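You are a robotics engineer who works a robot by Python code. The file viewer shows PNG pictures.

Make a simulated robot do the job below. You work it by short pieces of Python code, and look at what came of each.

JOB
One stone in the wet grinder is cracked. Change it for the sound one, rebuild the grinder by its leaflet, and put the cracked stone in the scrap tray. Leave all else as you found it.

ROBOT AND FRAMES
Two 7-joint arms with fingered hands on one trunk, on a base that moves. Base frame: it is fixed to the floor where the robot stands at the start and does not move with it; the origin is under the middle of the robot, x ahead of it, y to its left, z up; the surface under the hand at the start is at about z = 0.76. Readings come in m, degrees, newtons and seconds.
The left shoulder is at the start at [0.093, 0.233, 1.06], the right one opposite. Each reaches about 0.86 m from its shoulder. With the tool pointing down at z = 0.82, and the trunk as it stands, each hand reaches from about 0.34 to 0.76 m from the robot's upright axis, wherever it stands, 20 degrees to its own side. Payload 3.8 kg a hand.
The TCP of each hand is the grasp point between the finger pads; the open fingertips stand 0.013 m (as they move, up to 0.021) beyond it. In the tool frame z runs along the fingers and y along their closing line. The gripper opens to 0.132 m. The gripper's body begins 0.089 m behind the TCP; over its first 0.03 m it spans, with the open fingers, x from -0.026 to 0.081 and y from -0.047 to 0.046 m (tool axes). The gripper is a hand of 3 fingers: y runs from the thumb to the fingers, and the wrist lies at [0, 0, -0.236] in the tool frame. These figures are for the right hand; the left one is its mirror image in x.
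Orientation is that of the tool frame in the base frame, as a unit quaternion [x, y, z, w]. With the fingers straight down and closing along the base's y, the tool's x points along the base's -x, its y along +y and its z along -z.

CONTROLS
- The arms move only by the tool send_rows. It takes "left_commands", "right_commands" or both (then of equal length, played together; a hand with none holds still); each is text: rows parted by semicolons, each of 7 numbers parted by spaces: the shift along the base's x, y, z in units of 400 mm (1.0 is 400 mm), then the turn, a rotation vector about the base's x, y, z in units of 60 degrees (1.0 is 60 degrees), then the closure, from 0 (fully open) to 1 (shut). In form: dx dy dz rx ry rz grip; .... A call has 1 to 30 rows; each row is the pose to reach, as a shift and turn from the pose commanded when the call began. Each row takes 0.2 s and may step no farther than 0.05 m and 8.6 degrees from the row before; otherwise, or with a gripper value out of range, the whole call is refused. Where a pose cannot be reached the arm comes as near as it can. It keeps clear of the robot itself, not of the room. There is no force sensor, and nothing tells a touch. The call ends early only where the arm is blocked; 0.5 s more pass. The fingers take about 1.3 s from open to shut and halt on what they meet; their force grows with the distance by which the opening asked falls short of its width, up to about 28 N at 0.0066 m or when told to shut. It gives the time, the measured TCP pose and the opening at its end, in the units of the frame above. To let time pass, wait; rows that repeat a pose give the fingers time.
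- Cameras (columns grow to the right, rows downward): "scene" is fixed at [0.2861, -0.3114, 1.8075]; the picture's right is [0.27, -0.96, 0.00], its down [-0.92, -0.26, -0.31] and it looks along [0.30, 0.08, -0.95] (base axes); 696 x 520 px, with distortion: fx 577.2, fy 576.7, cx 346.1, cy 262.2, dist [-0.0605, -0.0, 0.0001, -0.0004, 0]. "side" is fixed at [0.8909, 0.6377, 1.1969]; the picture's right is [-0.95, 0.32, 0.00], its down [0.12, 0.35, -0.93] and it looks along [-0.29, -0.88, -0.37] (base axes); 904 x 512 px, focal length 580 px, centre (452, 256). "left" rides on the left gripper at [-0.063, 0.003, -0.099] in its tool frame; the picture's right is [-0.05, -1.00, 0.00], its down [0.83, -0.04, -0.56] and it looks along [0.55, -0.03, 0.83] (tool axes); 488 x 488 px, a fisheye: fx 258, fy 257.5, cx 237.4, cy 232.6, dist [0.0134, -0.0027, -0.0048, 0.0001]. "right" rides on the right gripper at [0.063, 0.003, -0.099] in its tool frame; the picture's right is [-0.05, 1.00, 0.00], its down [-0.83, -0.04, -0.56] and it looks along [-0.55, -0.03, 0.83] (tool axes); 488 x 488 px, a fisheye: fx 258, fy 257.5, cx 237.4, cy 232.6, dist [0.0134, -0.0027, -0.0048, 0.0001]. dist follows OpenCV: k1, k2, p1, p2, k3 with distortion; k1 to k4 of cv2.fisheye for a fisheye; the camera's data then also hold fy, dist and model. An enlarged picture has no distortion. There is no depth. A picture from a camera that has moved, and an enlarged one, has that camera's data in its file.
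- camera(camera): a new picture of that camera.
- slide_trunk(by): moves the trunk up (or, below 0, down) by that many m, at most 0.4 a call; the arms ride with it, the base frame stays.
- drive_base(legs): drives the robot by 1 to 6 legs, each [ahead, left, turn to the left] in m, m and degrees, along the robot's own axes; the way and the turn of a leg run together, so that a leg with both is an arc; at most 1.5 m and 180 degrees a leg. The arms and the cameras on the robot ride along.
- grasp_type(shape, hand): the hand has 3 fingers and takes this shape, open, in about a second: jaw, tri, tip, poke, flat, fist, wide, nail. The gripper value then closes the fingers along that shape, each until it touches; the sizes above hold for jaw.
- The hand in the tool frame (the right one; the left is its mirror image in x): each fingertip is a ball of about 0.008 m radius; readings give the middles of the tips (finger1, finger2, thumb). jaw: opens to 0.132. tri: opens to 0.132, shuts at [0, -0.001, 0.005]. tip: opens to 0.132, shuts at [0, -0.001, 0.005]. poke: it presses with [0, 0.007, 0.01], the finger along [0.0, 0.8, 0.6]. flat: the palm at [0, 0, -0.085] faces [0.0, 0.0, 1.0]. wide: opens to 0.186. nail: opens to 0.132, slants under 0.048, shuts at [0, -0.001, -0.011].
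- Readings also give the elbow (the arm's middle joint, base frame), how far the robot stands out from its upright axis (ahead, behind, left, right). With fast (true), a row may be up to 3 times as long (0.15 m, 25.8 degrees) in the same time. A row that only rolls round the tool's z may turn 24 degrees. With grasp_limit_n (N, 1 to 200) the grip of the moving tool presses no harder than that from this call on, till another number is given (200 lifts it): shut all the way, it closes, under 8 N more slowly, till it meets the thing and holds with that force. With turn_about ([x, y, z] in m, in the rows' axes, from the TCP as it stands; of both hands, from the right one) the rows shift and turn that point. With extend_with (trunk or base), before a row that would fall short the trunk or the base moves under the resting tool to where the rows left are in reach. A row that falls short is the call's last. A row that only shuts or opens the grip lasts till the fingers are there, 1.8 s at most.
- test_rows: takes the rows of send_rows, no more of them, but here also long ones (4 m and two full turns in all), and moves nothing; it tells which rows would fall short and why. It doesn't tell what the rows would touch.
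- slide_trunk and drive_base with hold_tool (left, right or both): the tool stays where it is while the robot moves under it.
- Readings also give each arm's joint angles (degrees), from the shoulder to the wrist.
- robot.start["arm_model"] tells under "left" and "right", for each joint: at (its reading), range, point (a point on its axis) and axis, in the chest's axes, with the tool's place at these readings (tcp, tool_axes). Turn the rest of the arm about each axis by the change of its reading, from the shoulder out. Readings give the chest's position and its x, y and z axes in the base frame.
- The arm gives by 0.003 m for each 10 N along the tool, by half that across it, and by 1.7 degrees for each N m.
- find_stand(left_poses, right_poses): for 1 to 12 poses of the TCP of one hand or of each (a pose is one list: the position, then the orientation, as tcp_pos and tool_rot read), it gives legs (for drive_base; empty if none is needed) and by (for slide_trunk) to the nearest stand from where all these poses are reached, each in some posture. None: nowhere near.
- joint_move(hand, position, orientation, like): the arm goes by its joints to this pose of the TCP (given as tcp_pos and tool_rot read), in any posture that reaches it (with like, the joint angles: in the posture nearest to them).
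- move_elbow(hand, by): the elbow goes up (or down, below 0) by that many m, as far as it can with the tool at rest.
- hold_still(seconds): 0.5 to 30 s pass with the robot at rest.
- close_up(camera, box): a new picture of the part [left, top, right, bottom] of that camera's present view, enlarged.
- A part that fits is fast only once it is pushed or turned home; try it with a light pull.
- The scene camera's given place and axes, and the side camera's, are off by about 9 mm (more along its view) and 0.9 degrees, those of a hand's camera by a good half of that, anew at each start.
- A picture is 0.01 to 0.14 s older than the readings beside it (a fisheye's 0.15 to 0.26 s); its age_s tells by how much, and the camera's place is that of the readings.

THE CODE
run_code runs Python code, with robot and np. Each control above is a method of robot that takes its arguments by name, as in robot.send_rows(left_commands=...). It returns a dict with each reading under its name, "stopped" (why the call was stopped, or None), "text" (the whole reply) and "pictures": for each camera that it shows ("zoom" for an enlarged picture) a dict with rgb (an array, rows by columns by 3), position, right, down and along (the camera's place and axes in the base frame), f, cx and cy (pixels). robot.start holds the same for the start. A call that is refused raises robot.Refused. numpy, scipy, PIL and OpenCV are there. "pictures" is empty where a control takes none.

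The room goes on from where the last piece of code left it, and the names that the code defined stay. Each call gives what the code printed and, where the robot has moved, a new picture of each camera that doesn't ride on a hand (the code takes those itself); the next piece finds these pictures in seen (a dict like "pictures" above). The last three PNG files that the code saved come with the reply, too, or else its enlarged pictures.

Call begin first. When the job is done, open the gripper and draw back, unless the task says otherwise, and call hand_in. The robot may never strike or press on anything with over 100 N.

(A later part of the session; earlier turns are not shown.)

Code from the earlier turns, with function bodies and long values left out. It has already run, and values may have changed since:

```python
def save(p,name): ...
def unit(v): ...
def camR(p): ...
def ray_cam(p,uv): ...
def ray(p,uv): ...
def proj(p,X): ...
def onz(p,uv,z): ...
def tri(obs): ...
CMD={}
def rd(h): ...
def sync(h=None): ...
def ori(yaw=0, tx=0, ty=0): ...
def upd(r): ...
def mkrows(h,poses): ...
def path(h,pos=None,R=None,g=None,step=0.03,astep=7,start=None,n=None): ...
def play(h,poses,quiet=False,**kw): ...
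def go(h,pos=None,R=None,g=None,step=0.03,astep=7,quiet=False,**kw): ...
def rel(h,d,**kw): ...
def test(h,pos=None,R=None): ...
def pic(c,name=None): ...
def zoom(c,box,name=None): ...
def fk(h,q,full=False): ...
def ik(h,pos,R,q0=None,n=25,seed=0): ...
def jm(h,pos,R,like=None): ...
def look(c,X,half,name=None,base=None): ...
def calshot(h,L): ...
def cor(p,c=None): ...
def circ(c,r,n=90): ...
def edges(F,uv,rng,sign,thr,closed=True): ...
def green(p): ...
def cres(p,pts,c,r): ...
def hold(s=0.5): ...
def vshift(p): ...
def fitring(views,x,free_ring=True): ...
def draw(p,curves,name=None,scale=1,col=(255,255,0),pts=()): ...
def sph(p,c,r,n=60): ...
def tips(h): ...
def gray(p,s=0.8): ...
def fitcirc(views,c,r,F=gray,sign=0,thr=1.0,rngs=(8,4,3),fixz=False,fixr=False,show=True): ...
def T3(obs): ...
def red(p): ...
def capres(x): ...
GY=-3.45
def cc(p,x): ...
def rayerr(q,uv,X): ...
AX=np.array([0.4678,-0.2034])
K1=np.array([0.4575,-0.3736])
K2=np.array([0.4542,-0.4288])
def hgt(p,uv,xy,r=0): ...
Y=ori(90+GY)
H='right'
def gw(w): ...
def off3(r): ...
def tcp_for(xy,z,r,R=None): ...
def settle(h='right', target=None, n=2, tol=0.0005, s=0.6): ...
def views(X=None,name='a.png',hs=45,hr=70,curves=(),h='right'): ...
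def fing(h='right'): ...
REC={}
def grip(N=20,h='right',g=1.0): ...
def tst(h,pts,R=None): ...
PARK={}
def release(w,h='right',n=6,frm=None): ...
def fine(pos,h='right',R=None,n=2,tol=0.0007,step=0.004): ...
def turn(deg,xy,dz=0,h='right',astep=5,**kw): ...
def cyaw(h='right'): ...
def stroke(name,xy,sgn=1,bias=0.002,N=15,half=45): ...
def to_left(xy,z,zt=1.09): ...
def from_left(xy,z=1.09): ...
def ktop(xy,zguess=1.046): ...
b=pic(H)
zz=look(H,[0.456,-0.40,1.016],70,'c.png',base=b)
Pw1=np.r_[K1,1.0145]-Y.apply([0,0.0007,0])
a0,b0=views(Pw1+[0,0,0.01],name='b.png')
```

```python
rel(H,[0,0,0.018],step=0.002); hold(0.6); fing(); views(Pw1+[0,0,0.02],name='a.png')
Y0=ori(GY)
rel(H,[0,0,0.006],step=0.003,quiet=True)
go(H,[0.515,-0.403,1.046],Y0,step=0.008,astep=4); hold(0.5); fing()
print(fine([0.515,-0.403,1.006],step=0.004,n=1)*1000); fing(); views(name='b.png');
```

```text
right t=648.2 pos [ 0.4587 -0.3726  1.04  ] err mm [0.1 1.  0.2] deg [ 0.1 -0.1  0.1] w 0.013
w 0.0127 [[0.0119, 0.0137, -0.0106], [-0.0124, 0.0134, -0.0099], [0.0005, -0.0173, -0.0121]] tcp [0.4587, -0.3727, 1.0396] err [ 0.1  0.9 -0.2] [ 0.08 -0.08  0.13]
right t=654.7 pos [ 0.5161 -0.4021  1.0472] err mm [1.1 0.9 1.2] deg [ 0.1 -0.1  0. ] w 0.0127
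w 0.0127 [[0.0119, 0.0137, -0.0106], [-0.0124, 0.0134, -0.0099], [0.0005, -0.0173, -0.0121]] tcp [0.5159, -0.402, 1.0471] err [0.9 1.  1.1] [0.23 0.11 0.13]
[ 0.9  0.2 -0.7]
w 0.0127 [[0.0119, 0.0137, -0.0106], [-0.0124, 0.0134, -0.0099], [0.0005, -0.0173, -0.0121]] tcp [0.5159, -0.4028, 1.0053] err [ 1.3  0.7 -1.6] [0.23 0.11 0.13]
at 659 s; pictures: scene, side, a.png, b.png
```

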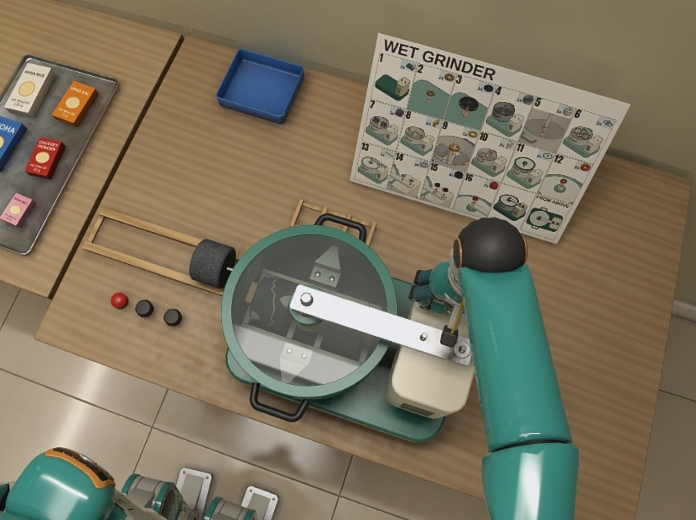

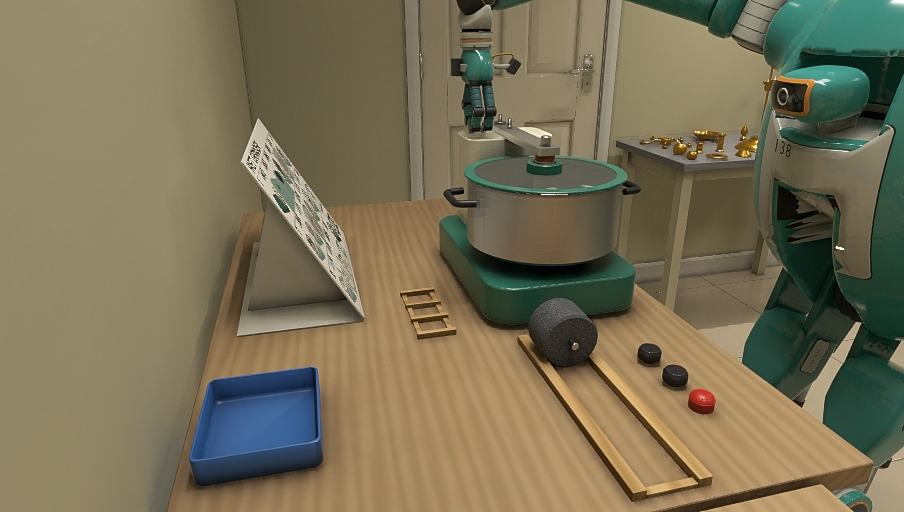

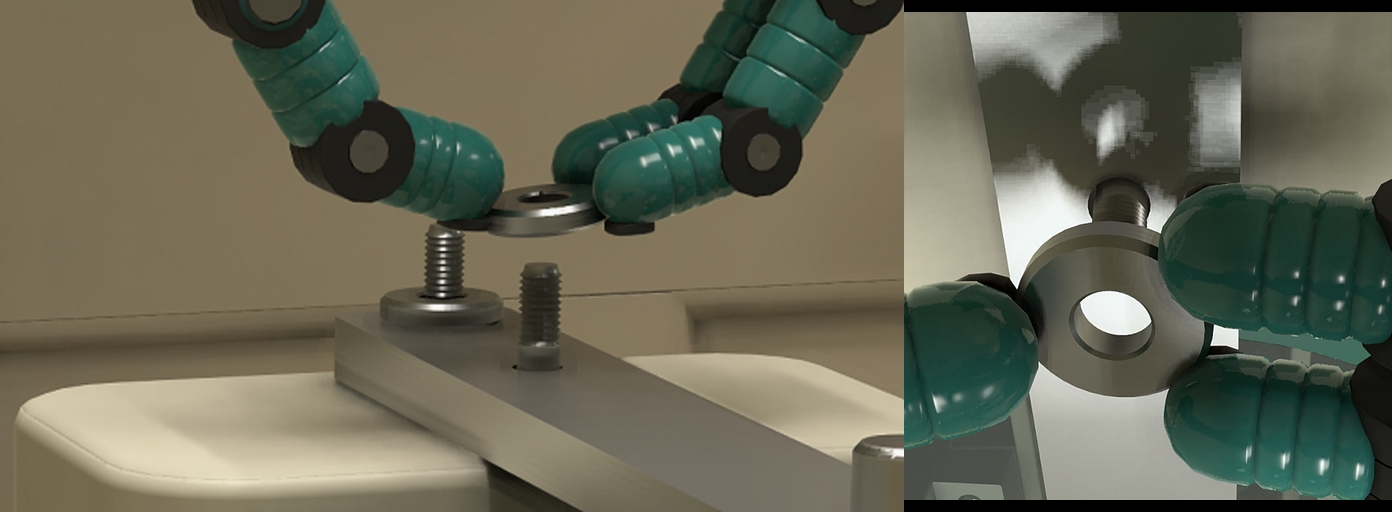

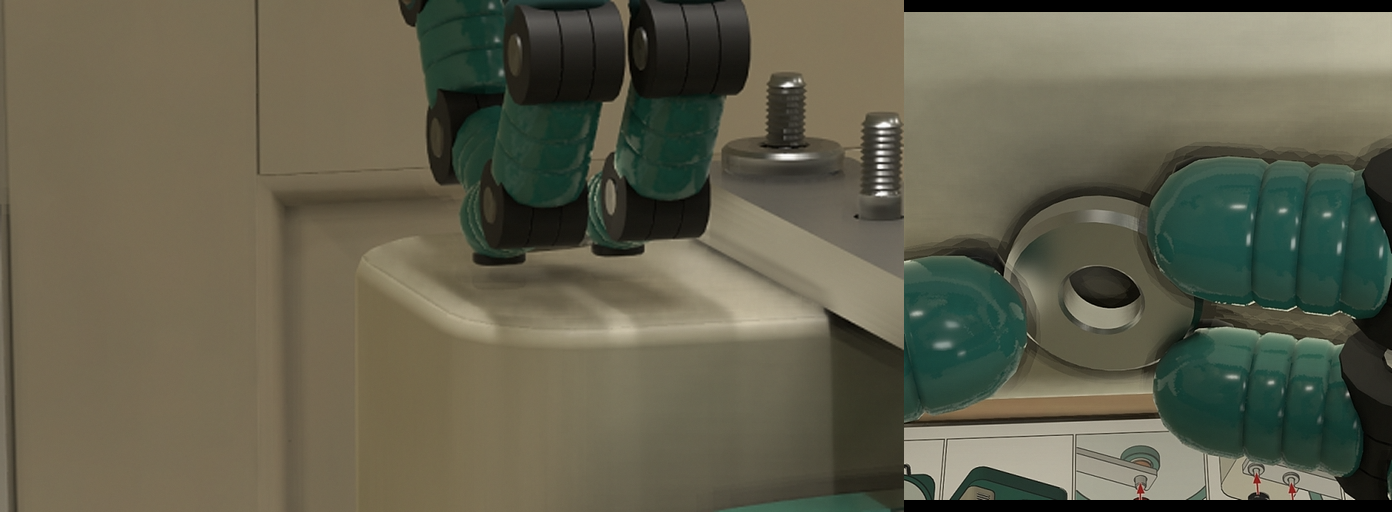

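```python
rel(H,[0,0,-0.0035],step=0.001); hold(0.6); fing(); views(name='a.png'); PARK['w1']=dict(tcp=rd(H)[0])
release(0.027,n=8,frm=gw(0.010)); fing(); views(name='b.png')
rel(H,[0,0,0.04],step=0.006); hold(0.6); zw1=look(H,[0.515,-0.403,1.003],50,'c.png')
```

```text
right t=660.2 pos [ 0.5146 -0.404   1.0026] err mm [-0.  -0.5 -0.8] deg [0.2 0.1 0.1] w 0.0127
w 0.0127 [[0.0119, 0.0137, -0.0106], [-0.0124, 0.0134, -0.0099], [0.0005, -0.0173, -0.0121]] tcp [0.5148, -0.4039, 1.0027] err [ 0.2 -0.4 -0.7] [0.23 0.11 0.13]
w 0.0258 [[0.0117, 0.0222, -0.0091], [-0.012, 0.0208, -0.0113], [0.0001, -0.0218, -0.0117]] tcp [0.5148, -0.4039, 1.0029] err [ 0.2 -0.4 -0.5] [0.23 0.11 0.13]
right t=665.5 pos [ 0.515  -0.4027  1.0426] err mm [ 0.4  0.8 -0.8] deg [0.2 0.1 0.1] w 0.0258
at 666 s; pictures: scene, side, a.png, b.png, c.png
```

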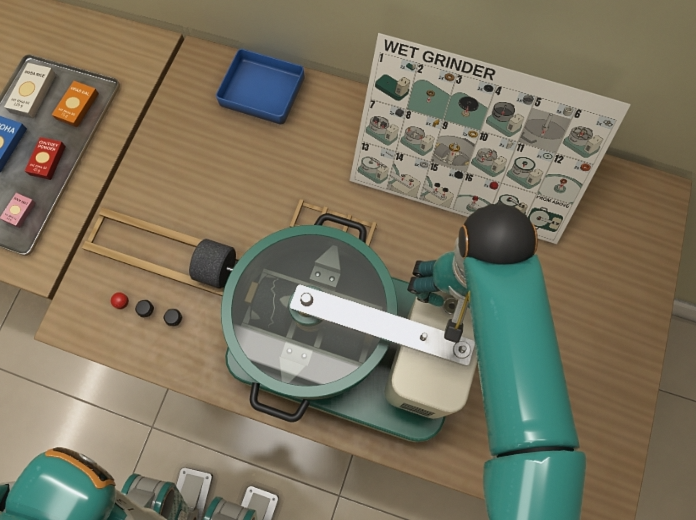

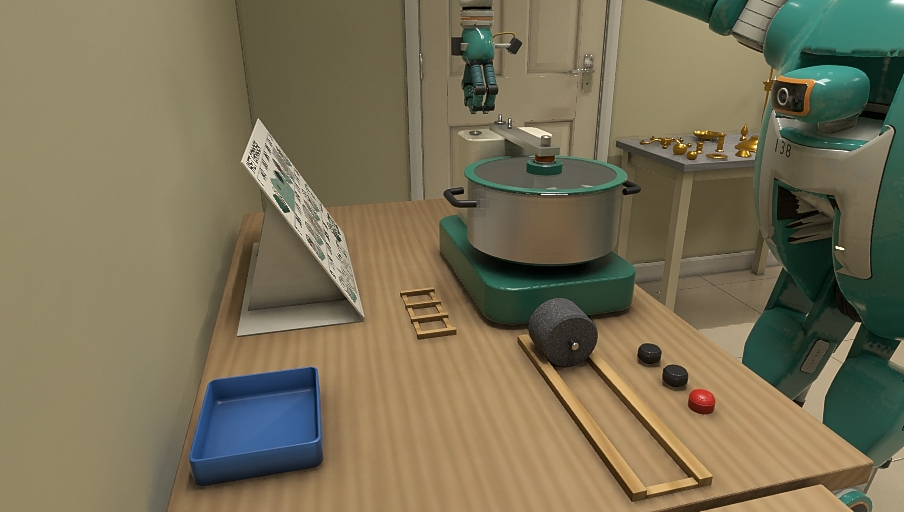

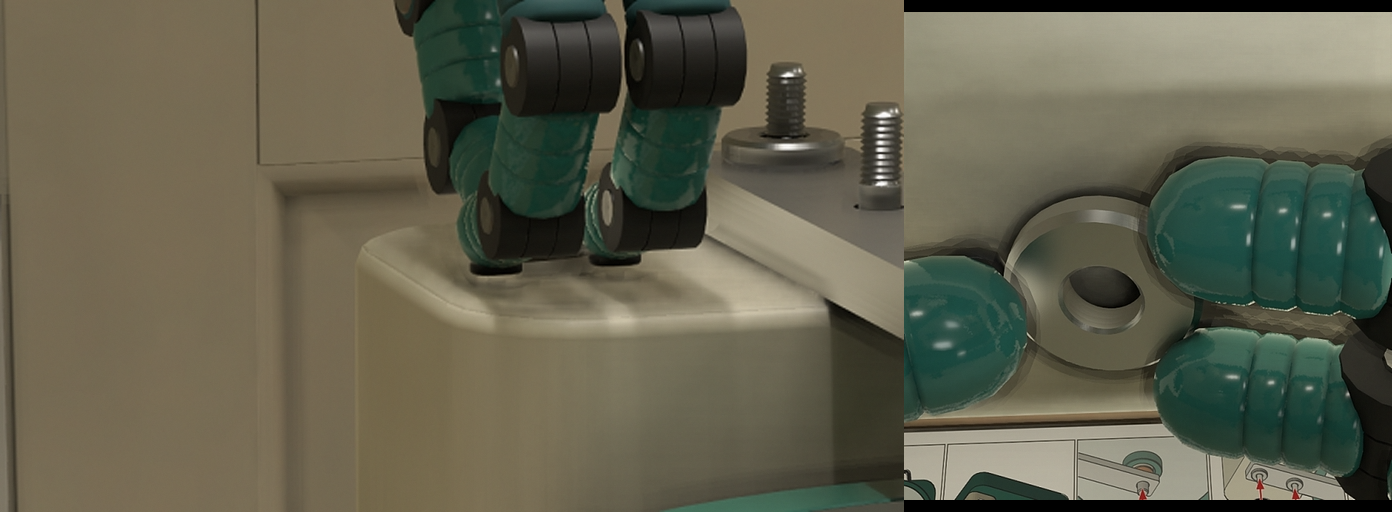

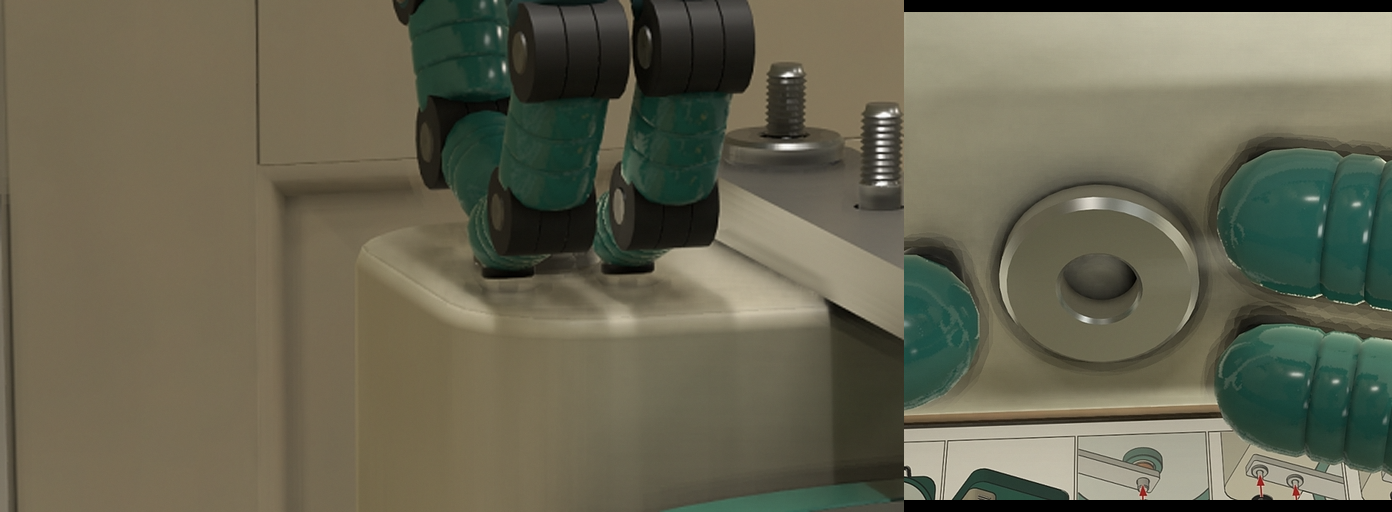

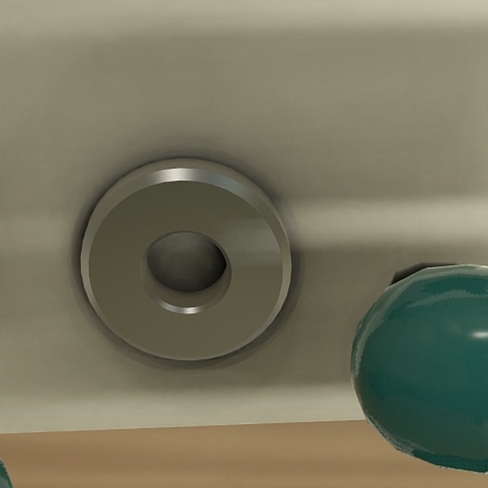

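```python
Pw2=np.r_[K2,1.0140]-Y.apply([0,0.0007,0])
go(H,[0.515,-0.403,1.05],quiet=True); go(H,Pw2+[0,0,0.036],Y,g=gw(0.025),quiet=True); print(fine(Pw2+[0,0,0.004],step=0.005)*1000)
d=Pw2[2]-rd(H)[0][2]; rel(H,[0,0,d],step=0.0015); hold(0.6); fing(); views(Pw2+[0,0,0.01],name='a.png')
grip(5); a0,b0=views(Pw2+[0,0,0.01],name='b.png'); REC['w2']=dict(tcp=rd(H),cmd=CMD[H][0].copy(),side=a0,hand=b0)
rel(H,[0,0,0.010],step=0.002); hold(0.6); fing(); views(Pw2+[0,0,0.01],name='c.png');
```

```text
[-0.4987  0.5421  0.    ]
right t=672.9 pos [ 0.4549 -0.4293  1.0141] err mm [ 0.  -0.5  0.1] deg [-0.  -0.2 -0.1] w 0.0256
w 0.0255 [[0.012, 0.0208, -0.0103], [-0.012, 0.0208, -0.0113], [0.0004, -0.0201, -0.0122]] tcp [0.4548, -0.4292, 1.0141] err [-0.1 -0.4  0.1] [-0.   -0.16 -0.11]
w 0.0129 [[0.0117, 0.0138, -0.0114], [-0.0123, 0.0142, -0.01], [-0.0006, -0.0183, -0.012]] tcp [0.4547, -0.4291, 1.0141] err [-0.2 -0.3  0.1] [-0.08 -0.08  0.05]
right t=676.7 pos [ 0.4559 -0.429   1.0224] err mm [ 1.  -0.2 -1.6] deg [ 0.1 -0.1  0. ] w 0.0126
w 0.0126 [[0.0117, 0.0138, -0.0114], [-0.0123, 0.0142, -0.01], [-0.0006, -0.0183, -0.012]] tcp [0.4559, -0.4291, 1.0223] err [ 1.  -0.3 -1.7] [-0.08 -0.08 -0.11]
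at 677 s; pictures: scene, side, a.png, b.png, c.png
```

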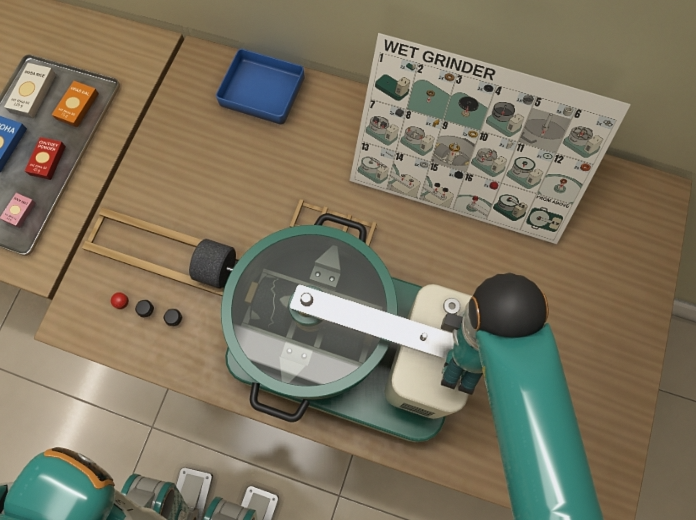

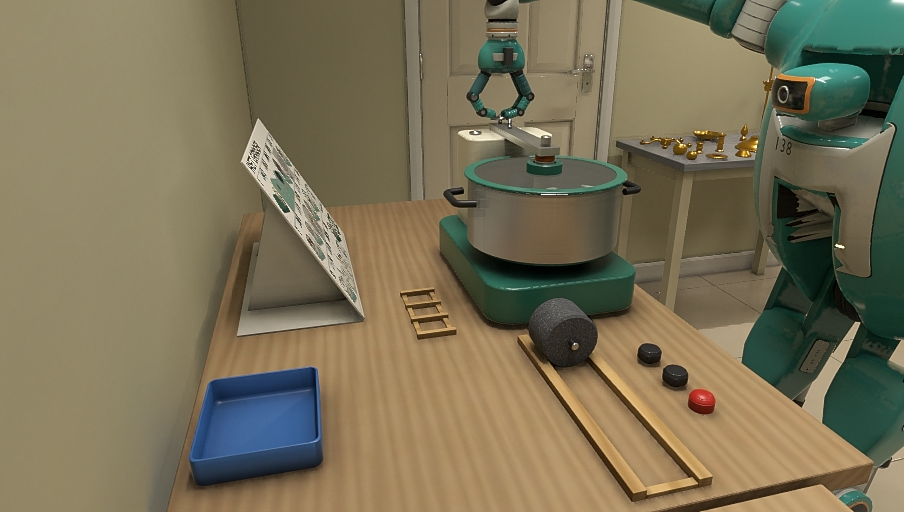

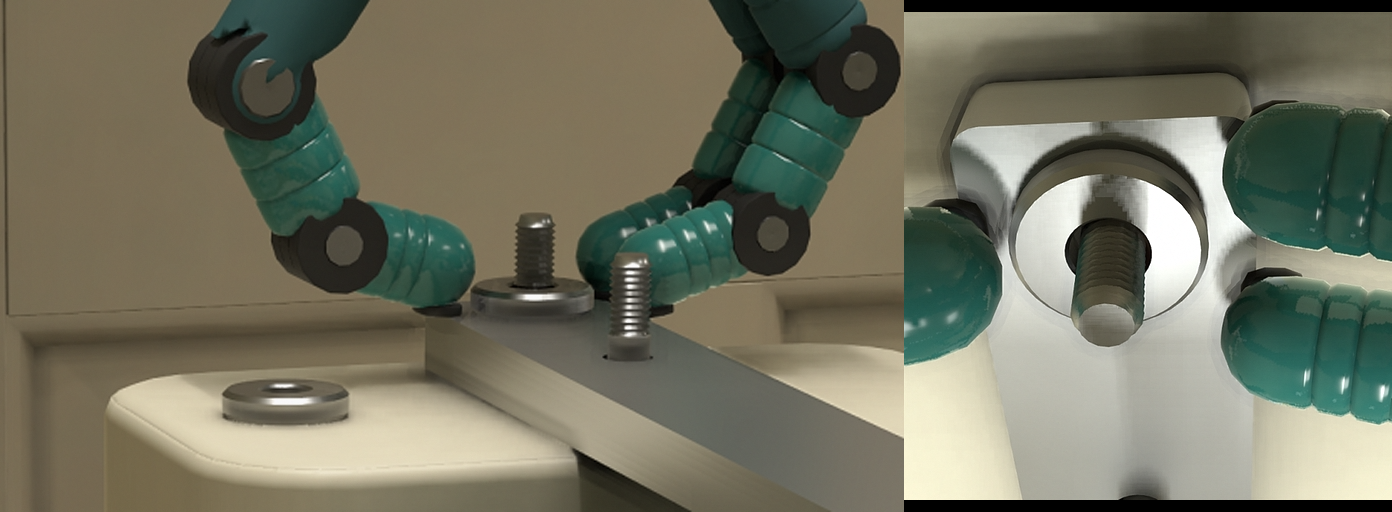

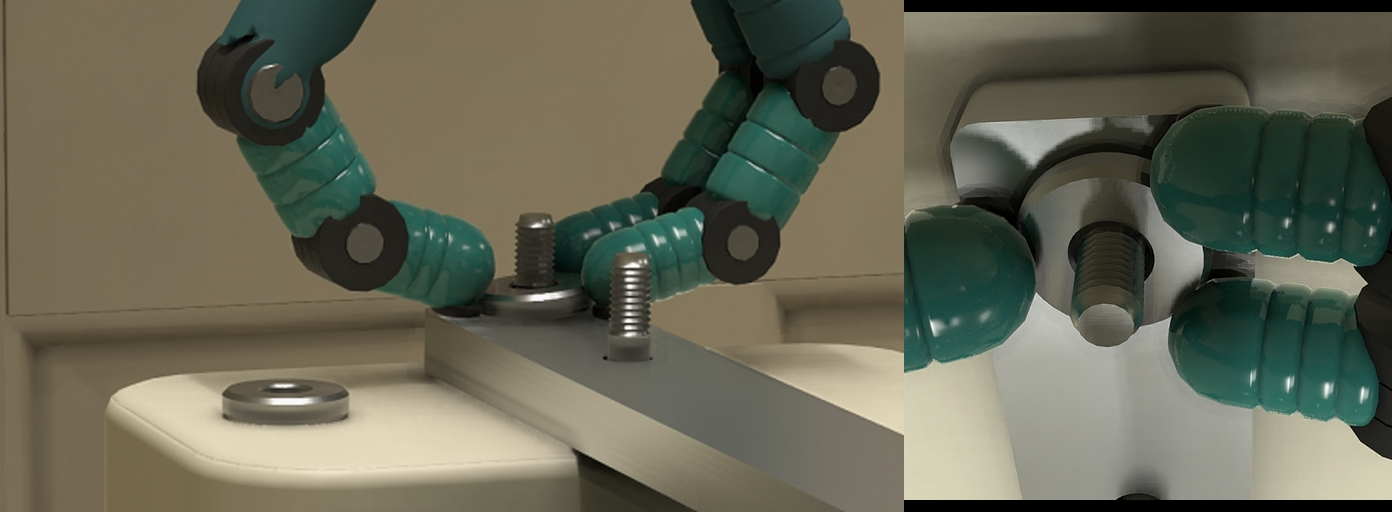

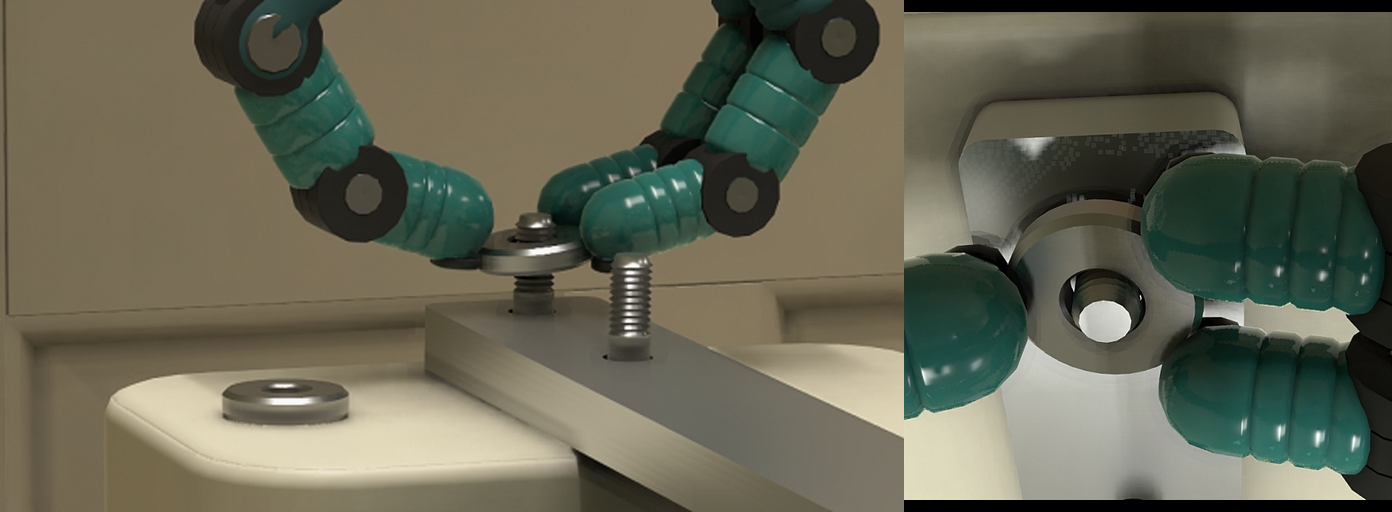

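```python
rel(H,[0,0,0.022],step=0.002); hold(0.5); fing()
go(H,[0.402,-0.398,1.046],Y0,step=0.008,astep=4); hold(0.5); fing()
print(fine([0.402,-0.398,1.006],step=0.004,n=1)*1000); fing()
d=1.0027-rd(H)[0][2]; rel(H,[0,0,d],step=0.001); hold(0.6); fing(); views(name='a.png'); PARK['w2']=dict(tcp=rd(H)[0])
release(0.027,n=8,frm=gw(0.010)); fing(); views(name='b.png')
rel(H,[0,0,0.04],step=0.006); hold(0.6); zw2=look(H,[0.402,-0.398,1.003],50,'c.png')
```

```text
right t=679.8 pos [ 0.4555 -0.4289  1.0446] err mm [ 0.6 -0.1 -1.4] deg [-0.1 -0.1 -0.1] w 0.0127
w 0.0127 [[0.0118, 0.0126, -0.01], [-0.0121, 0.0144, -0.0106], [0.0001, -0.0169, -0.0121]] tcp [0.4555, -0.429, 1.0446] err [ 0.6 -0.2 -1.4] [-0.08 -0.08 -0.11]
right t=685.3 pos [ 0.4025 -0.3994  1.0445] err mm [ 0.5 -1.4 -1.5] deg [-0.2  0.   0. ] w 0.0127
w 0.0127 [[0.0118, 0.0126, -0.01], [-0.0121, 0.0144, -0.0106], [0.0001, -0.0169, -0.0121]] tcp [0.4025, -0.3994, 1.0445] err [ 0.5 -1.4 -1.5] [-0.12 -0.11  0.24]
[ 0.6 -0.6  0. ]
w 0.0126 [[0.0118, 0.0126, -0.01], [-0.0121, 0.0144, -0.0106], [-0.0004, -0.0184, -0.0119]] tcp [0.4026, -0.3986, 1.006] err [ 0.6 -0.6  0. ] [-0.23  0.01  0.24]
right t=689.8 pos [ 0.4017 -0.3974  1.0021] err mm [-0.3  0.6 -0.6] deg [-0.1 -0.1  0.2] w 0.0126
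w 0.0126 [[0.0118, 0.0126, -0.01], [-0.0121, 0.0144, -0.0106], [-0.0004, -0.0184, -0.0119]] tcp [0.4017, -0.3974, 1.0021] err [-0.3  0.6 -0.6] [-0.11  0.    0.24]
w 0.0254 [[0.012, 0.0215, -0.011], [-0.0117, 0.0211, -0.01], [-0.0003, -0.0223, -0.0126]] tcp [0.4017, -0.3974, 1.0022] err [-0.3  0.6 -0.5] [-0.12 -0.11  0.24]
right t=695.2 pos [ 0.4042 -0.3977  1.0428] err mm [2.2 0.3 0.1] deg [-0.1 -0.1  0.2] w 0.0254
at 696 s; pictures: scene, side, a.png, b.png, c.png
```

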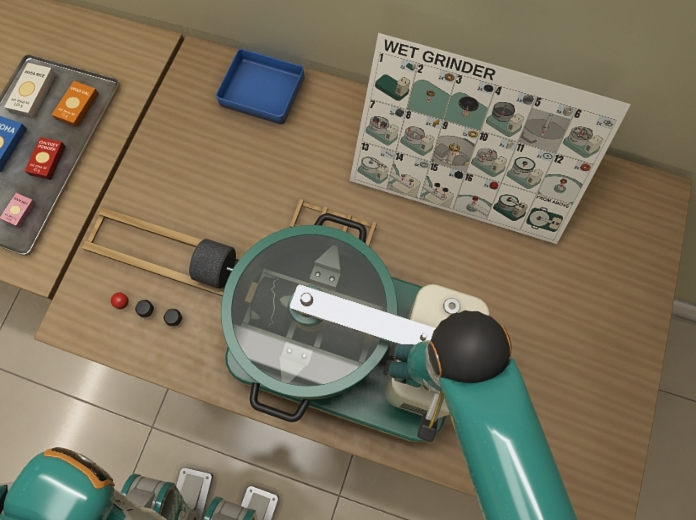

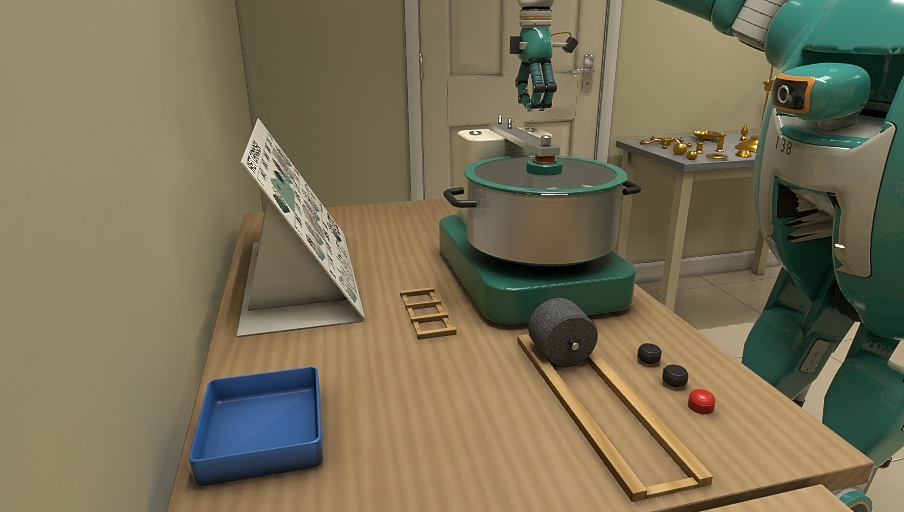

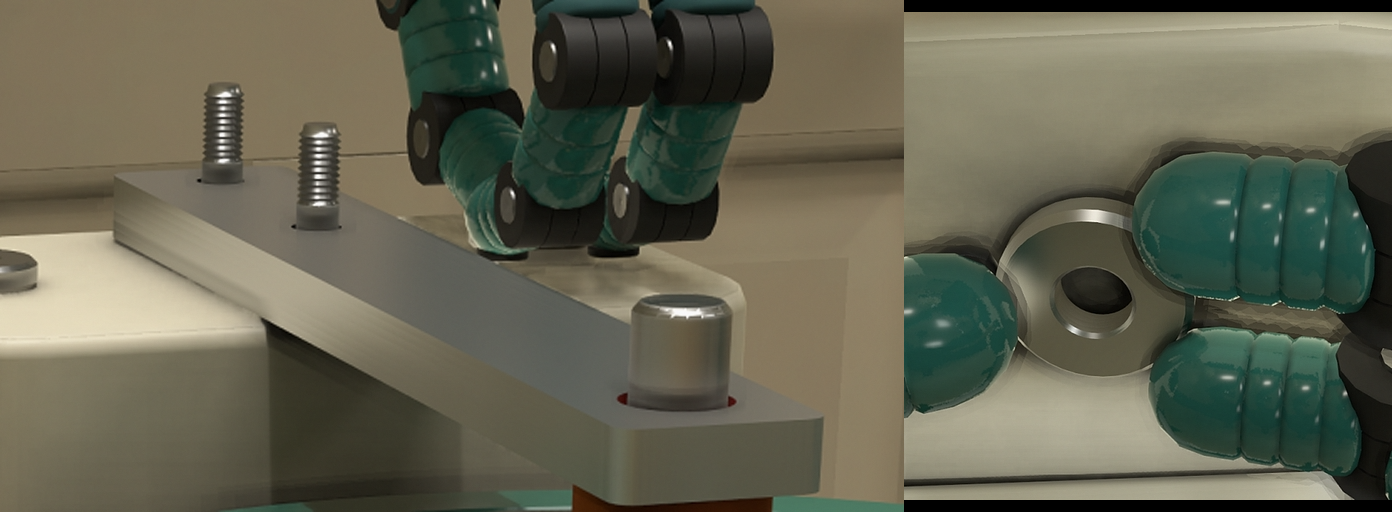

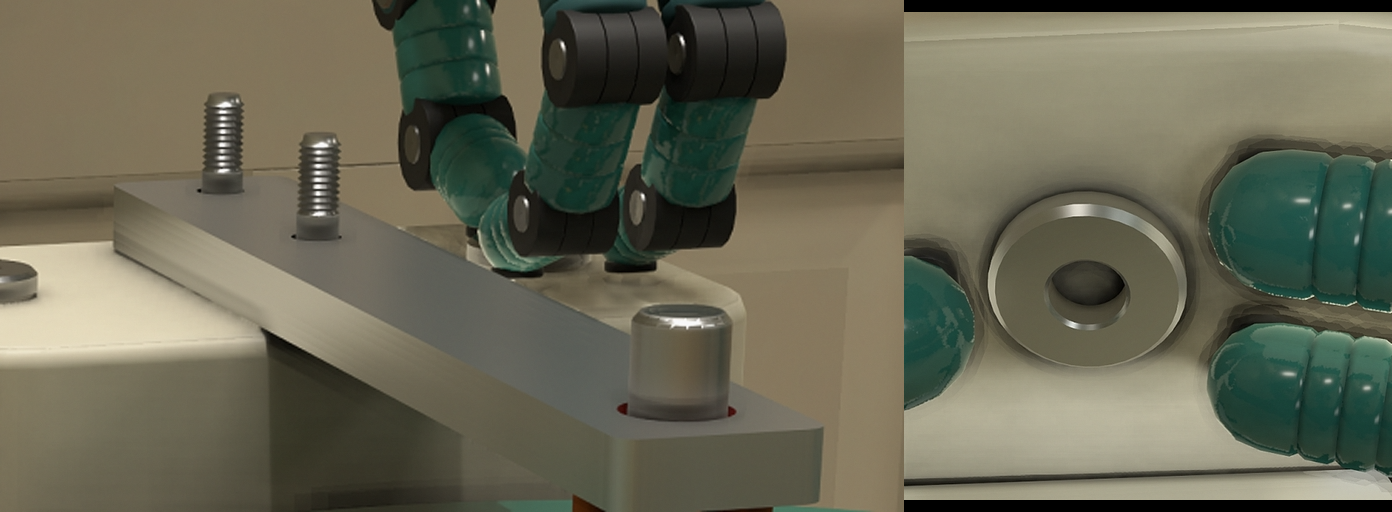

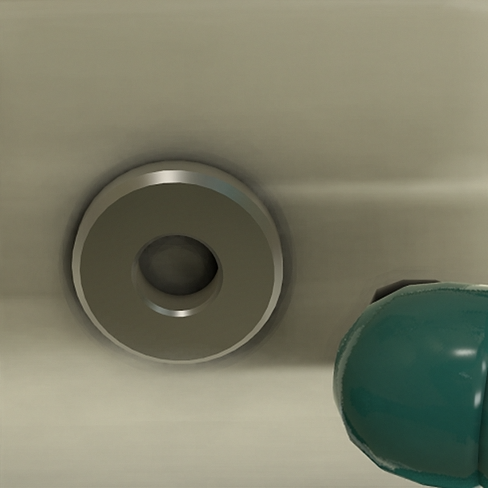

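```python
go(H,[0.42,-0.37,1.07],quiet=True)
upd(robot.grasp_type(shape='jaw',hand=H)); CMD[H][2]=0
go(H,[0.458,-0.335,1.07],Y,g=gw(0.056),quiet=True); hold(0.8)
b=pic(H); VB0=[b,look(H,[0.456,-0.40,1.014],65,base=b),look(H,[*AX,1.014],45,base=b)]
go(H,[0.469,-0.14,1.07],Y,quiet=True); hold(0.8)
b=pic(H); VB1=[b,look(H,[*AX,1.014],45,base=b)]
save(np.hstack([VB0[0]['rgb'],VB0[1]['rgb'],VB0[2]['rgb'],VB1[1]['rgb']]),'a.png')
```

```text
at 704 s; pictures: scene, side, a.png
```

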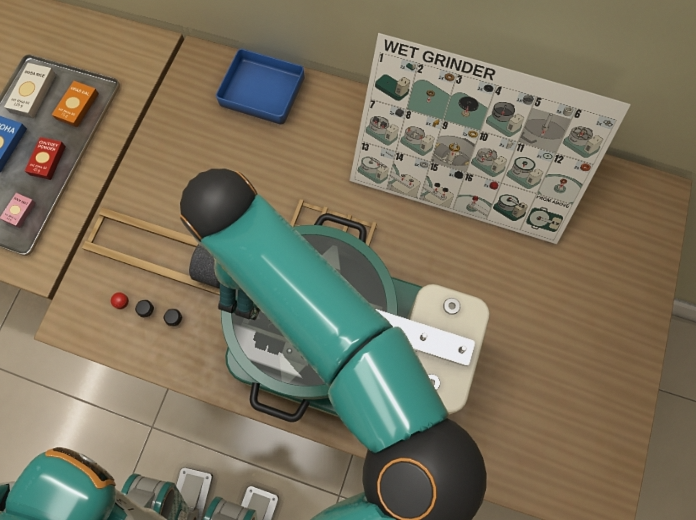

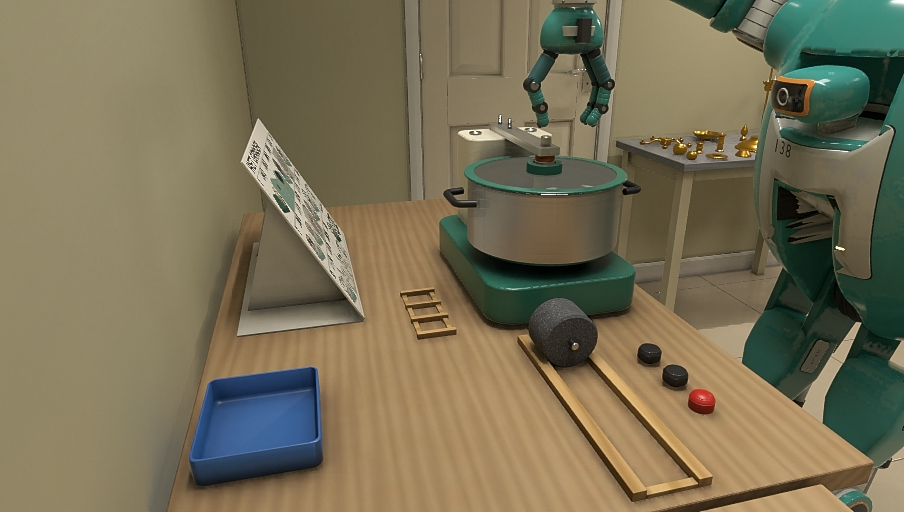

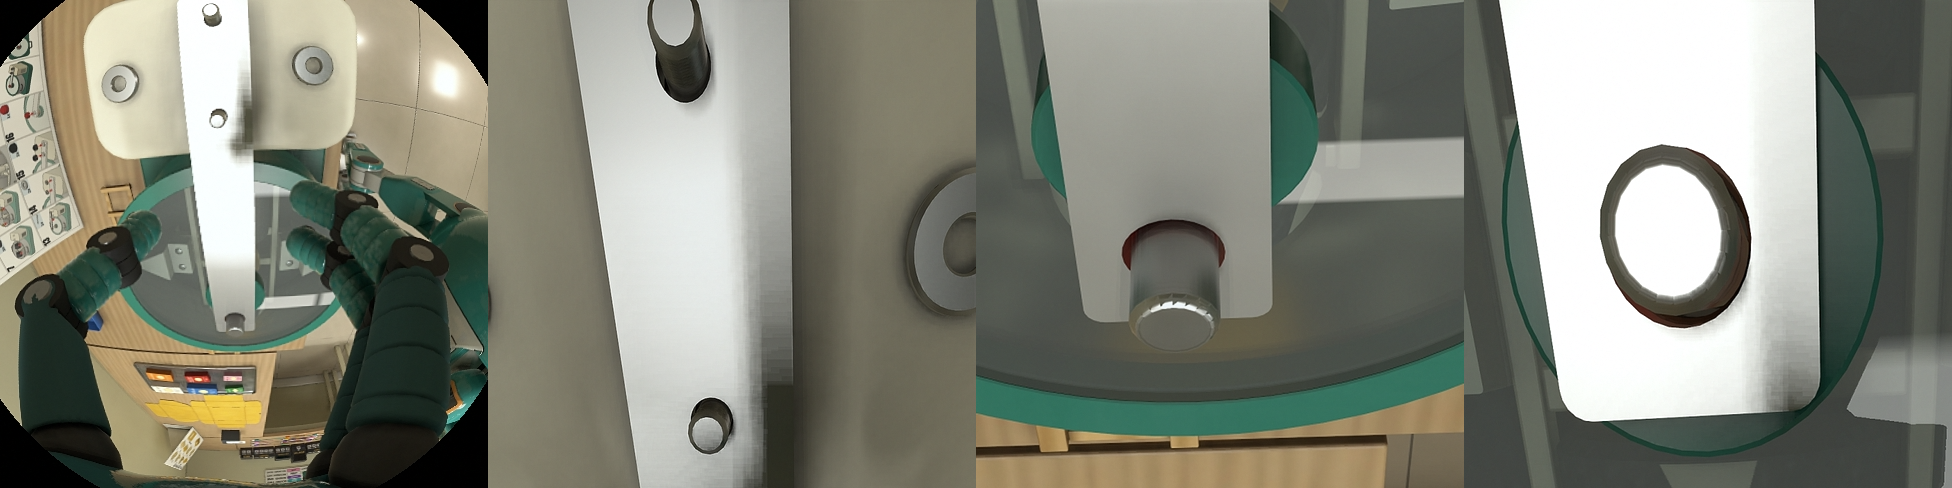

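```python
q=cor(VB0[1]); L=onz(q,np.array([(80.,0),(152,487)]),1.0135); Rr=onz(q,np.array([(302.,0),(305,487)]),1.0135)
q2=cor(VB1[1]); L2=onz(q2,np.array([(35.,0),(96,380)]),1.0135); R2=onz(q2,np.array([(351.,0),(356,380)]),1.0135); E2=onz(q2,np.array([(135.,421),(320,412)]),1.0135)
print(L,Rr,L2,R2,E2,sep='\n')
print('housing edge',onz(cor(VB0[0]),np.array([(160.,158),(290,149)]),0.998))
print('holes',onz(q,np.array([(195.,66),(222,423)]),1.0135),'stud tops',onz(q,np.array([(187.,10),(222,434)]),1.032),'shaft',onz(q2,(200,231),1.028))
UB=unit(np.r_[AX-K2,0]); MID=np.r_[(AX+K2)/2,0]-UB*0.002
Pbar=MID+[0,0,1.0122]-Y.apply([0,-0.0005,0]); print(Pbar)
go(H,Pbar+[0,0,0.05],quiet=True); print(fine(Pbar,step=0.008)*1000); fing(); views(Pbar,name='a.png',hr=110);
```

```text
[[ 0.4734 -0.4381  1.0135]
 [ 0.4777 -0.3615  1.0135]]
[[ 0.4373 -0.4345  1.0135]
 [ 0.442  -0.3578  1.0135]]
[[ 0.4836 -0.2288  1.0135]
 [ 0.4854 -0.1904  1.0135]]
[[ 0.4473 -0.2251  1.0135]
 [ 0.4496 -0.1867  1.0135]]
[[ 0.4811 -0.1849  1.0135]
 [ 0.4549 -0.1833  1.0135]]
housing edge [[ 0.5019 -0.3505  0.998 ]
 [ 0.4178 -0.347   0.998 ]]
holes [[ 0.456  -0.4287  1.0135]
 [ 0.4594 -0.3733  1.0135]] stud tops [[ 0.4552 -0.4297  1.032 ]
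 [ 0.4583 -0.3737  1.032 ]] shaft [ 0.4671 -0.2047  1.028 ]
[ 0.4604 -0.3181  1.0122]
[0.6195 0.8663 0.5   ]
w 0.0552 [[0.0117, 0.0356, 0.0051], [-0.0122, 0.0362, 0.0046], [0.0001, -0.0366, 0.0039]] tcp [0.461, -0.3172, 1.0127] err [0.9 0.9 0.5] [-0.08  0.08 -0.04]
at 710 s; pictures: scene, side, a.png
```

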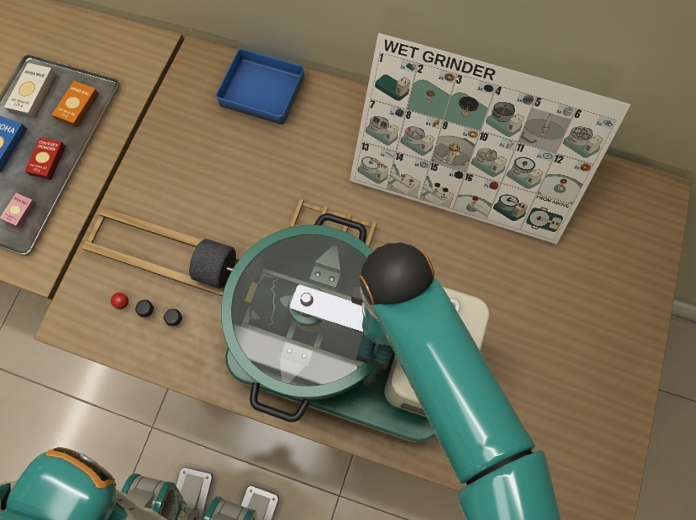

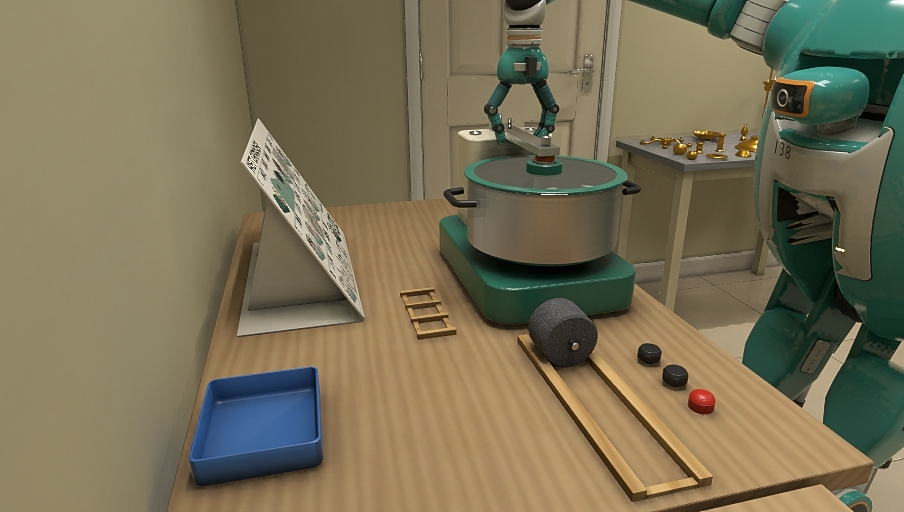

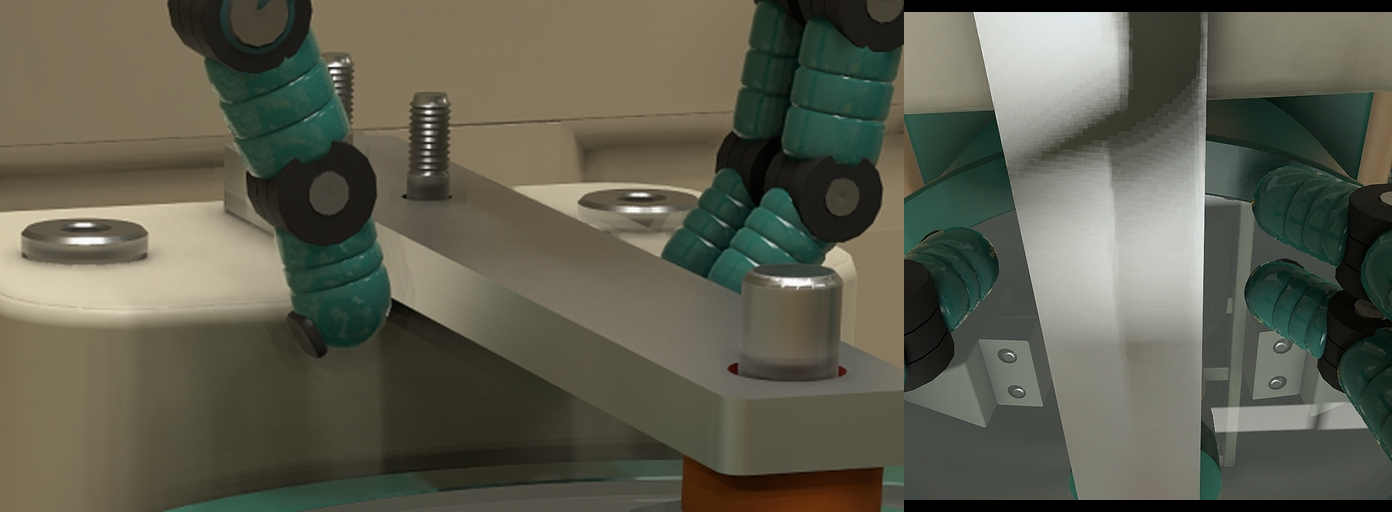

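```python
grip(28)
def barviews(name):
    a=zoom('side',[480,95,580,170]); b=pic(H); c=look(H,rd(H)[0]+[-0.004,-0.085,-0.0],65,base=b); 
    save(np.hstack([a['rgb'],np.pad(b['rgb'],((12,12),(0,0),(0,0))),np.pad(c['rgb'],((12,12),(0,0),(0,0)))]),name); return a,b,c
v=barviews('a.png'); REC['bar']=dict(tcp=rd(H),cmd=CMD[H][0].copy(),v=v)
rel(H,[0,0,0.008],step=0.001); hold(0.6); fing(); v=barviews('b.png');
```

```text
w 0.0312 [[0.0124, 0.0234, 0.0044], [-0.0123, 0.0235, 0.005], [0.0007, -0.0232, 0.0038]] tcp [0.4611, -0.3173, 1.0123] err [1.  0.8 0.1] [-0.08  0.08 -0.04]
right t=713.8 pos [ 0.4607 -0.319   1.0171] err mm [ 0.6 -0.9 -3.1] deg [-0.1  0.1 -0. ] w 0.0312
w 0.0312 [[0.0124, 0.0234, 0.0044], [-0.0123, 0.0235, 0.005], [0.0007, -0.0232, 0.0038]] tcp [0.4607, -0.319, 1.0171] err [ 0.6 -0.9 -3.1] [-0.08  0.08 -0.04]
at 714 s; pictures: scene, side, a.png, b.png
```

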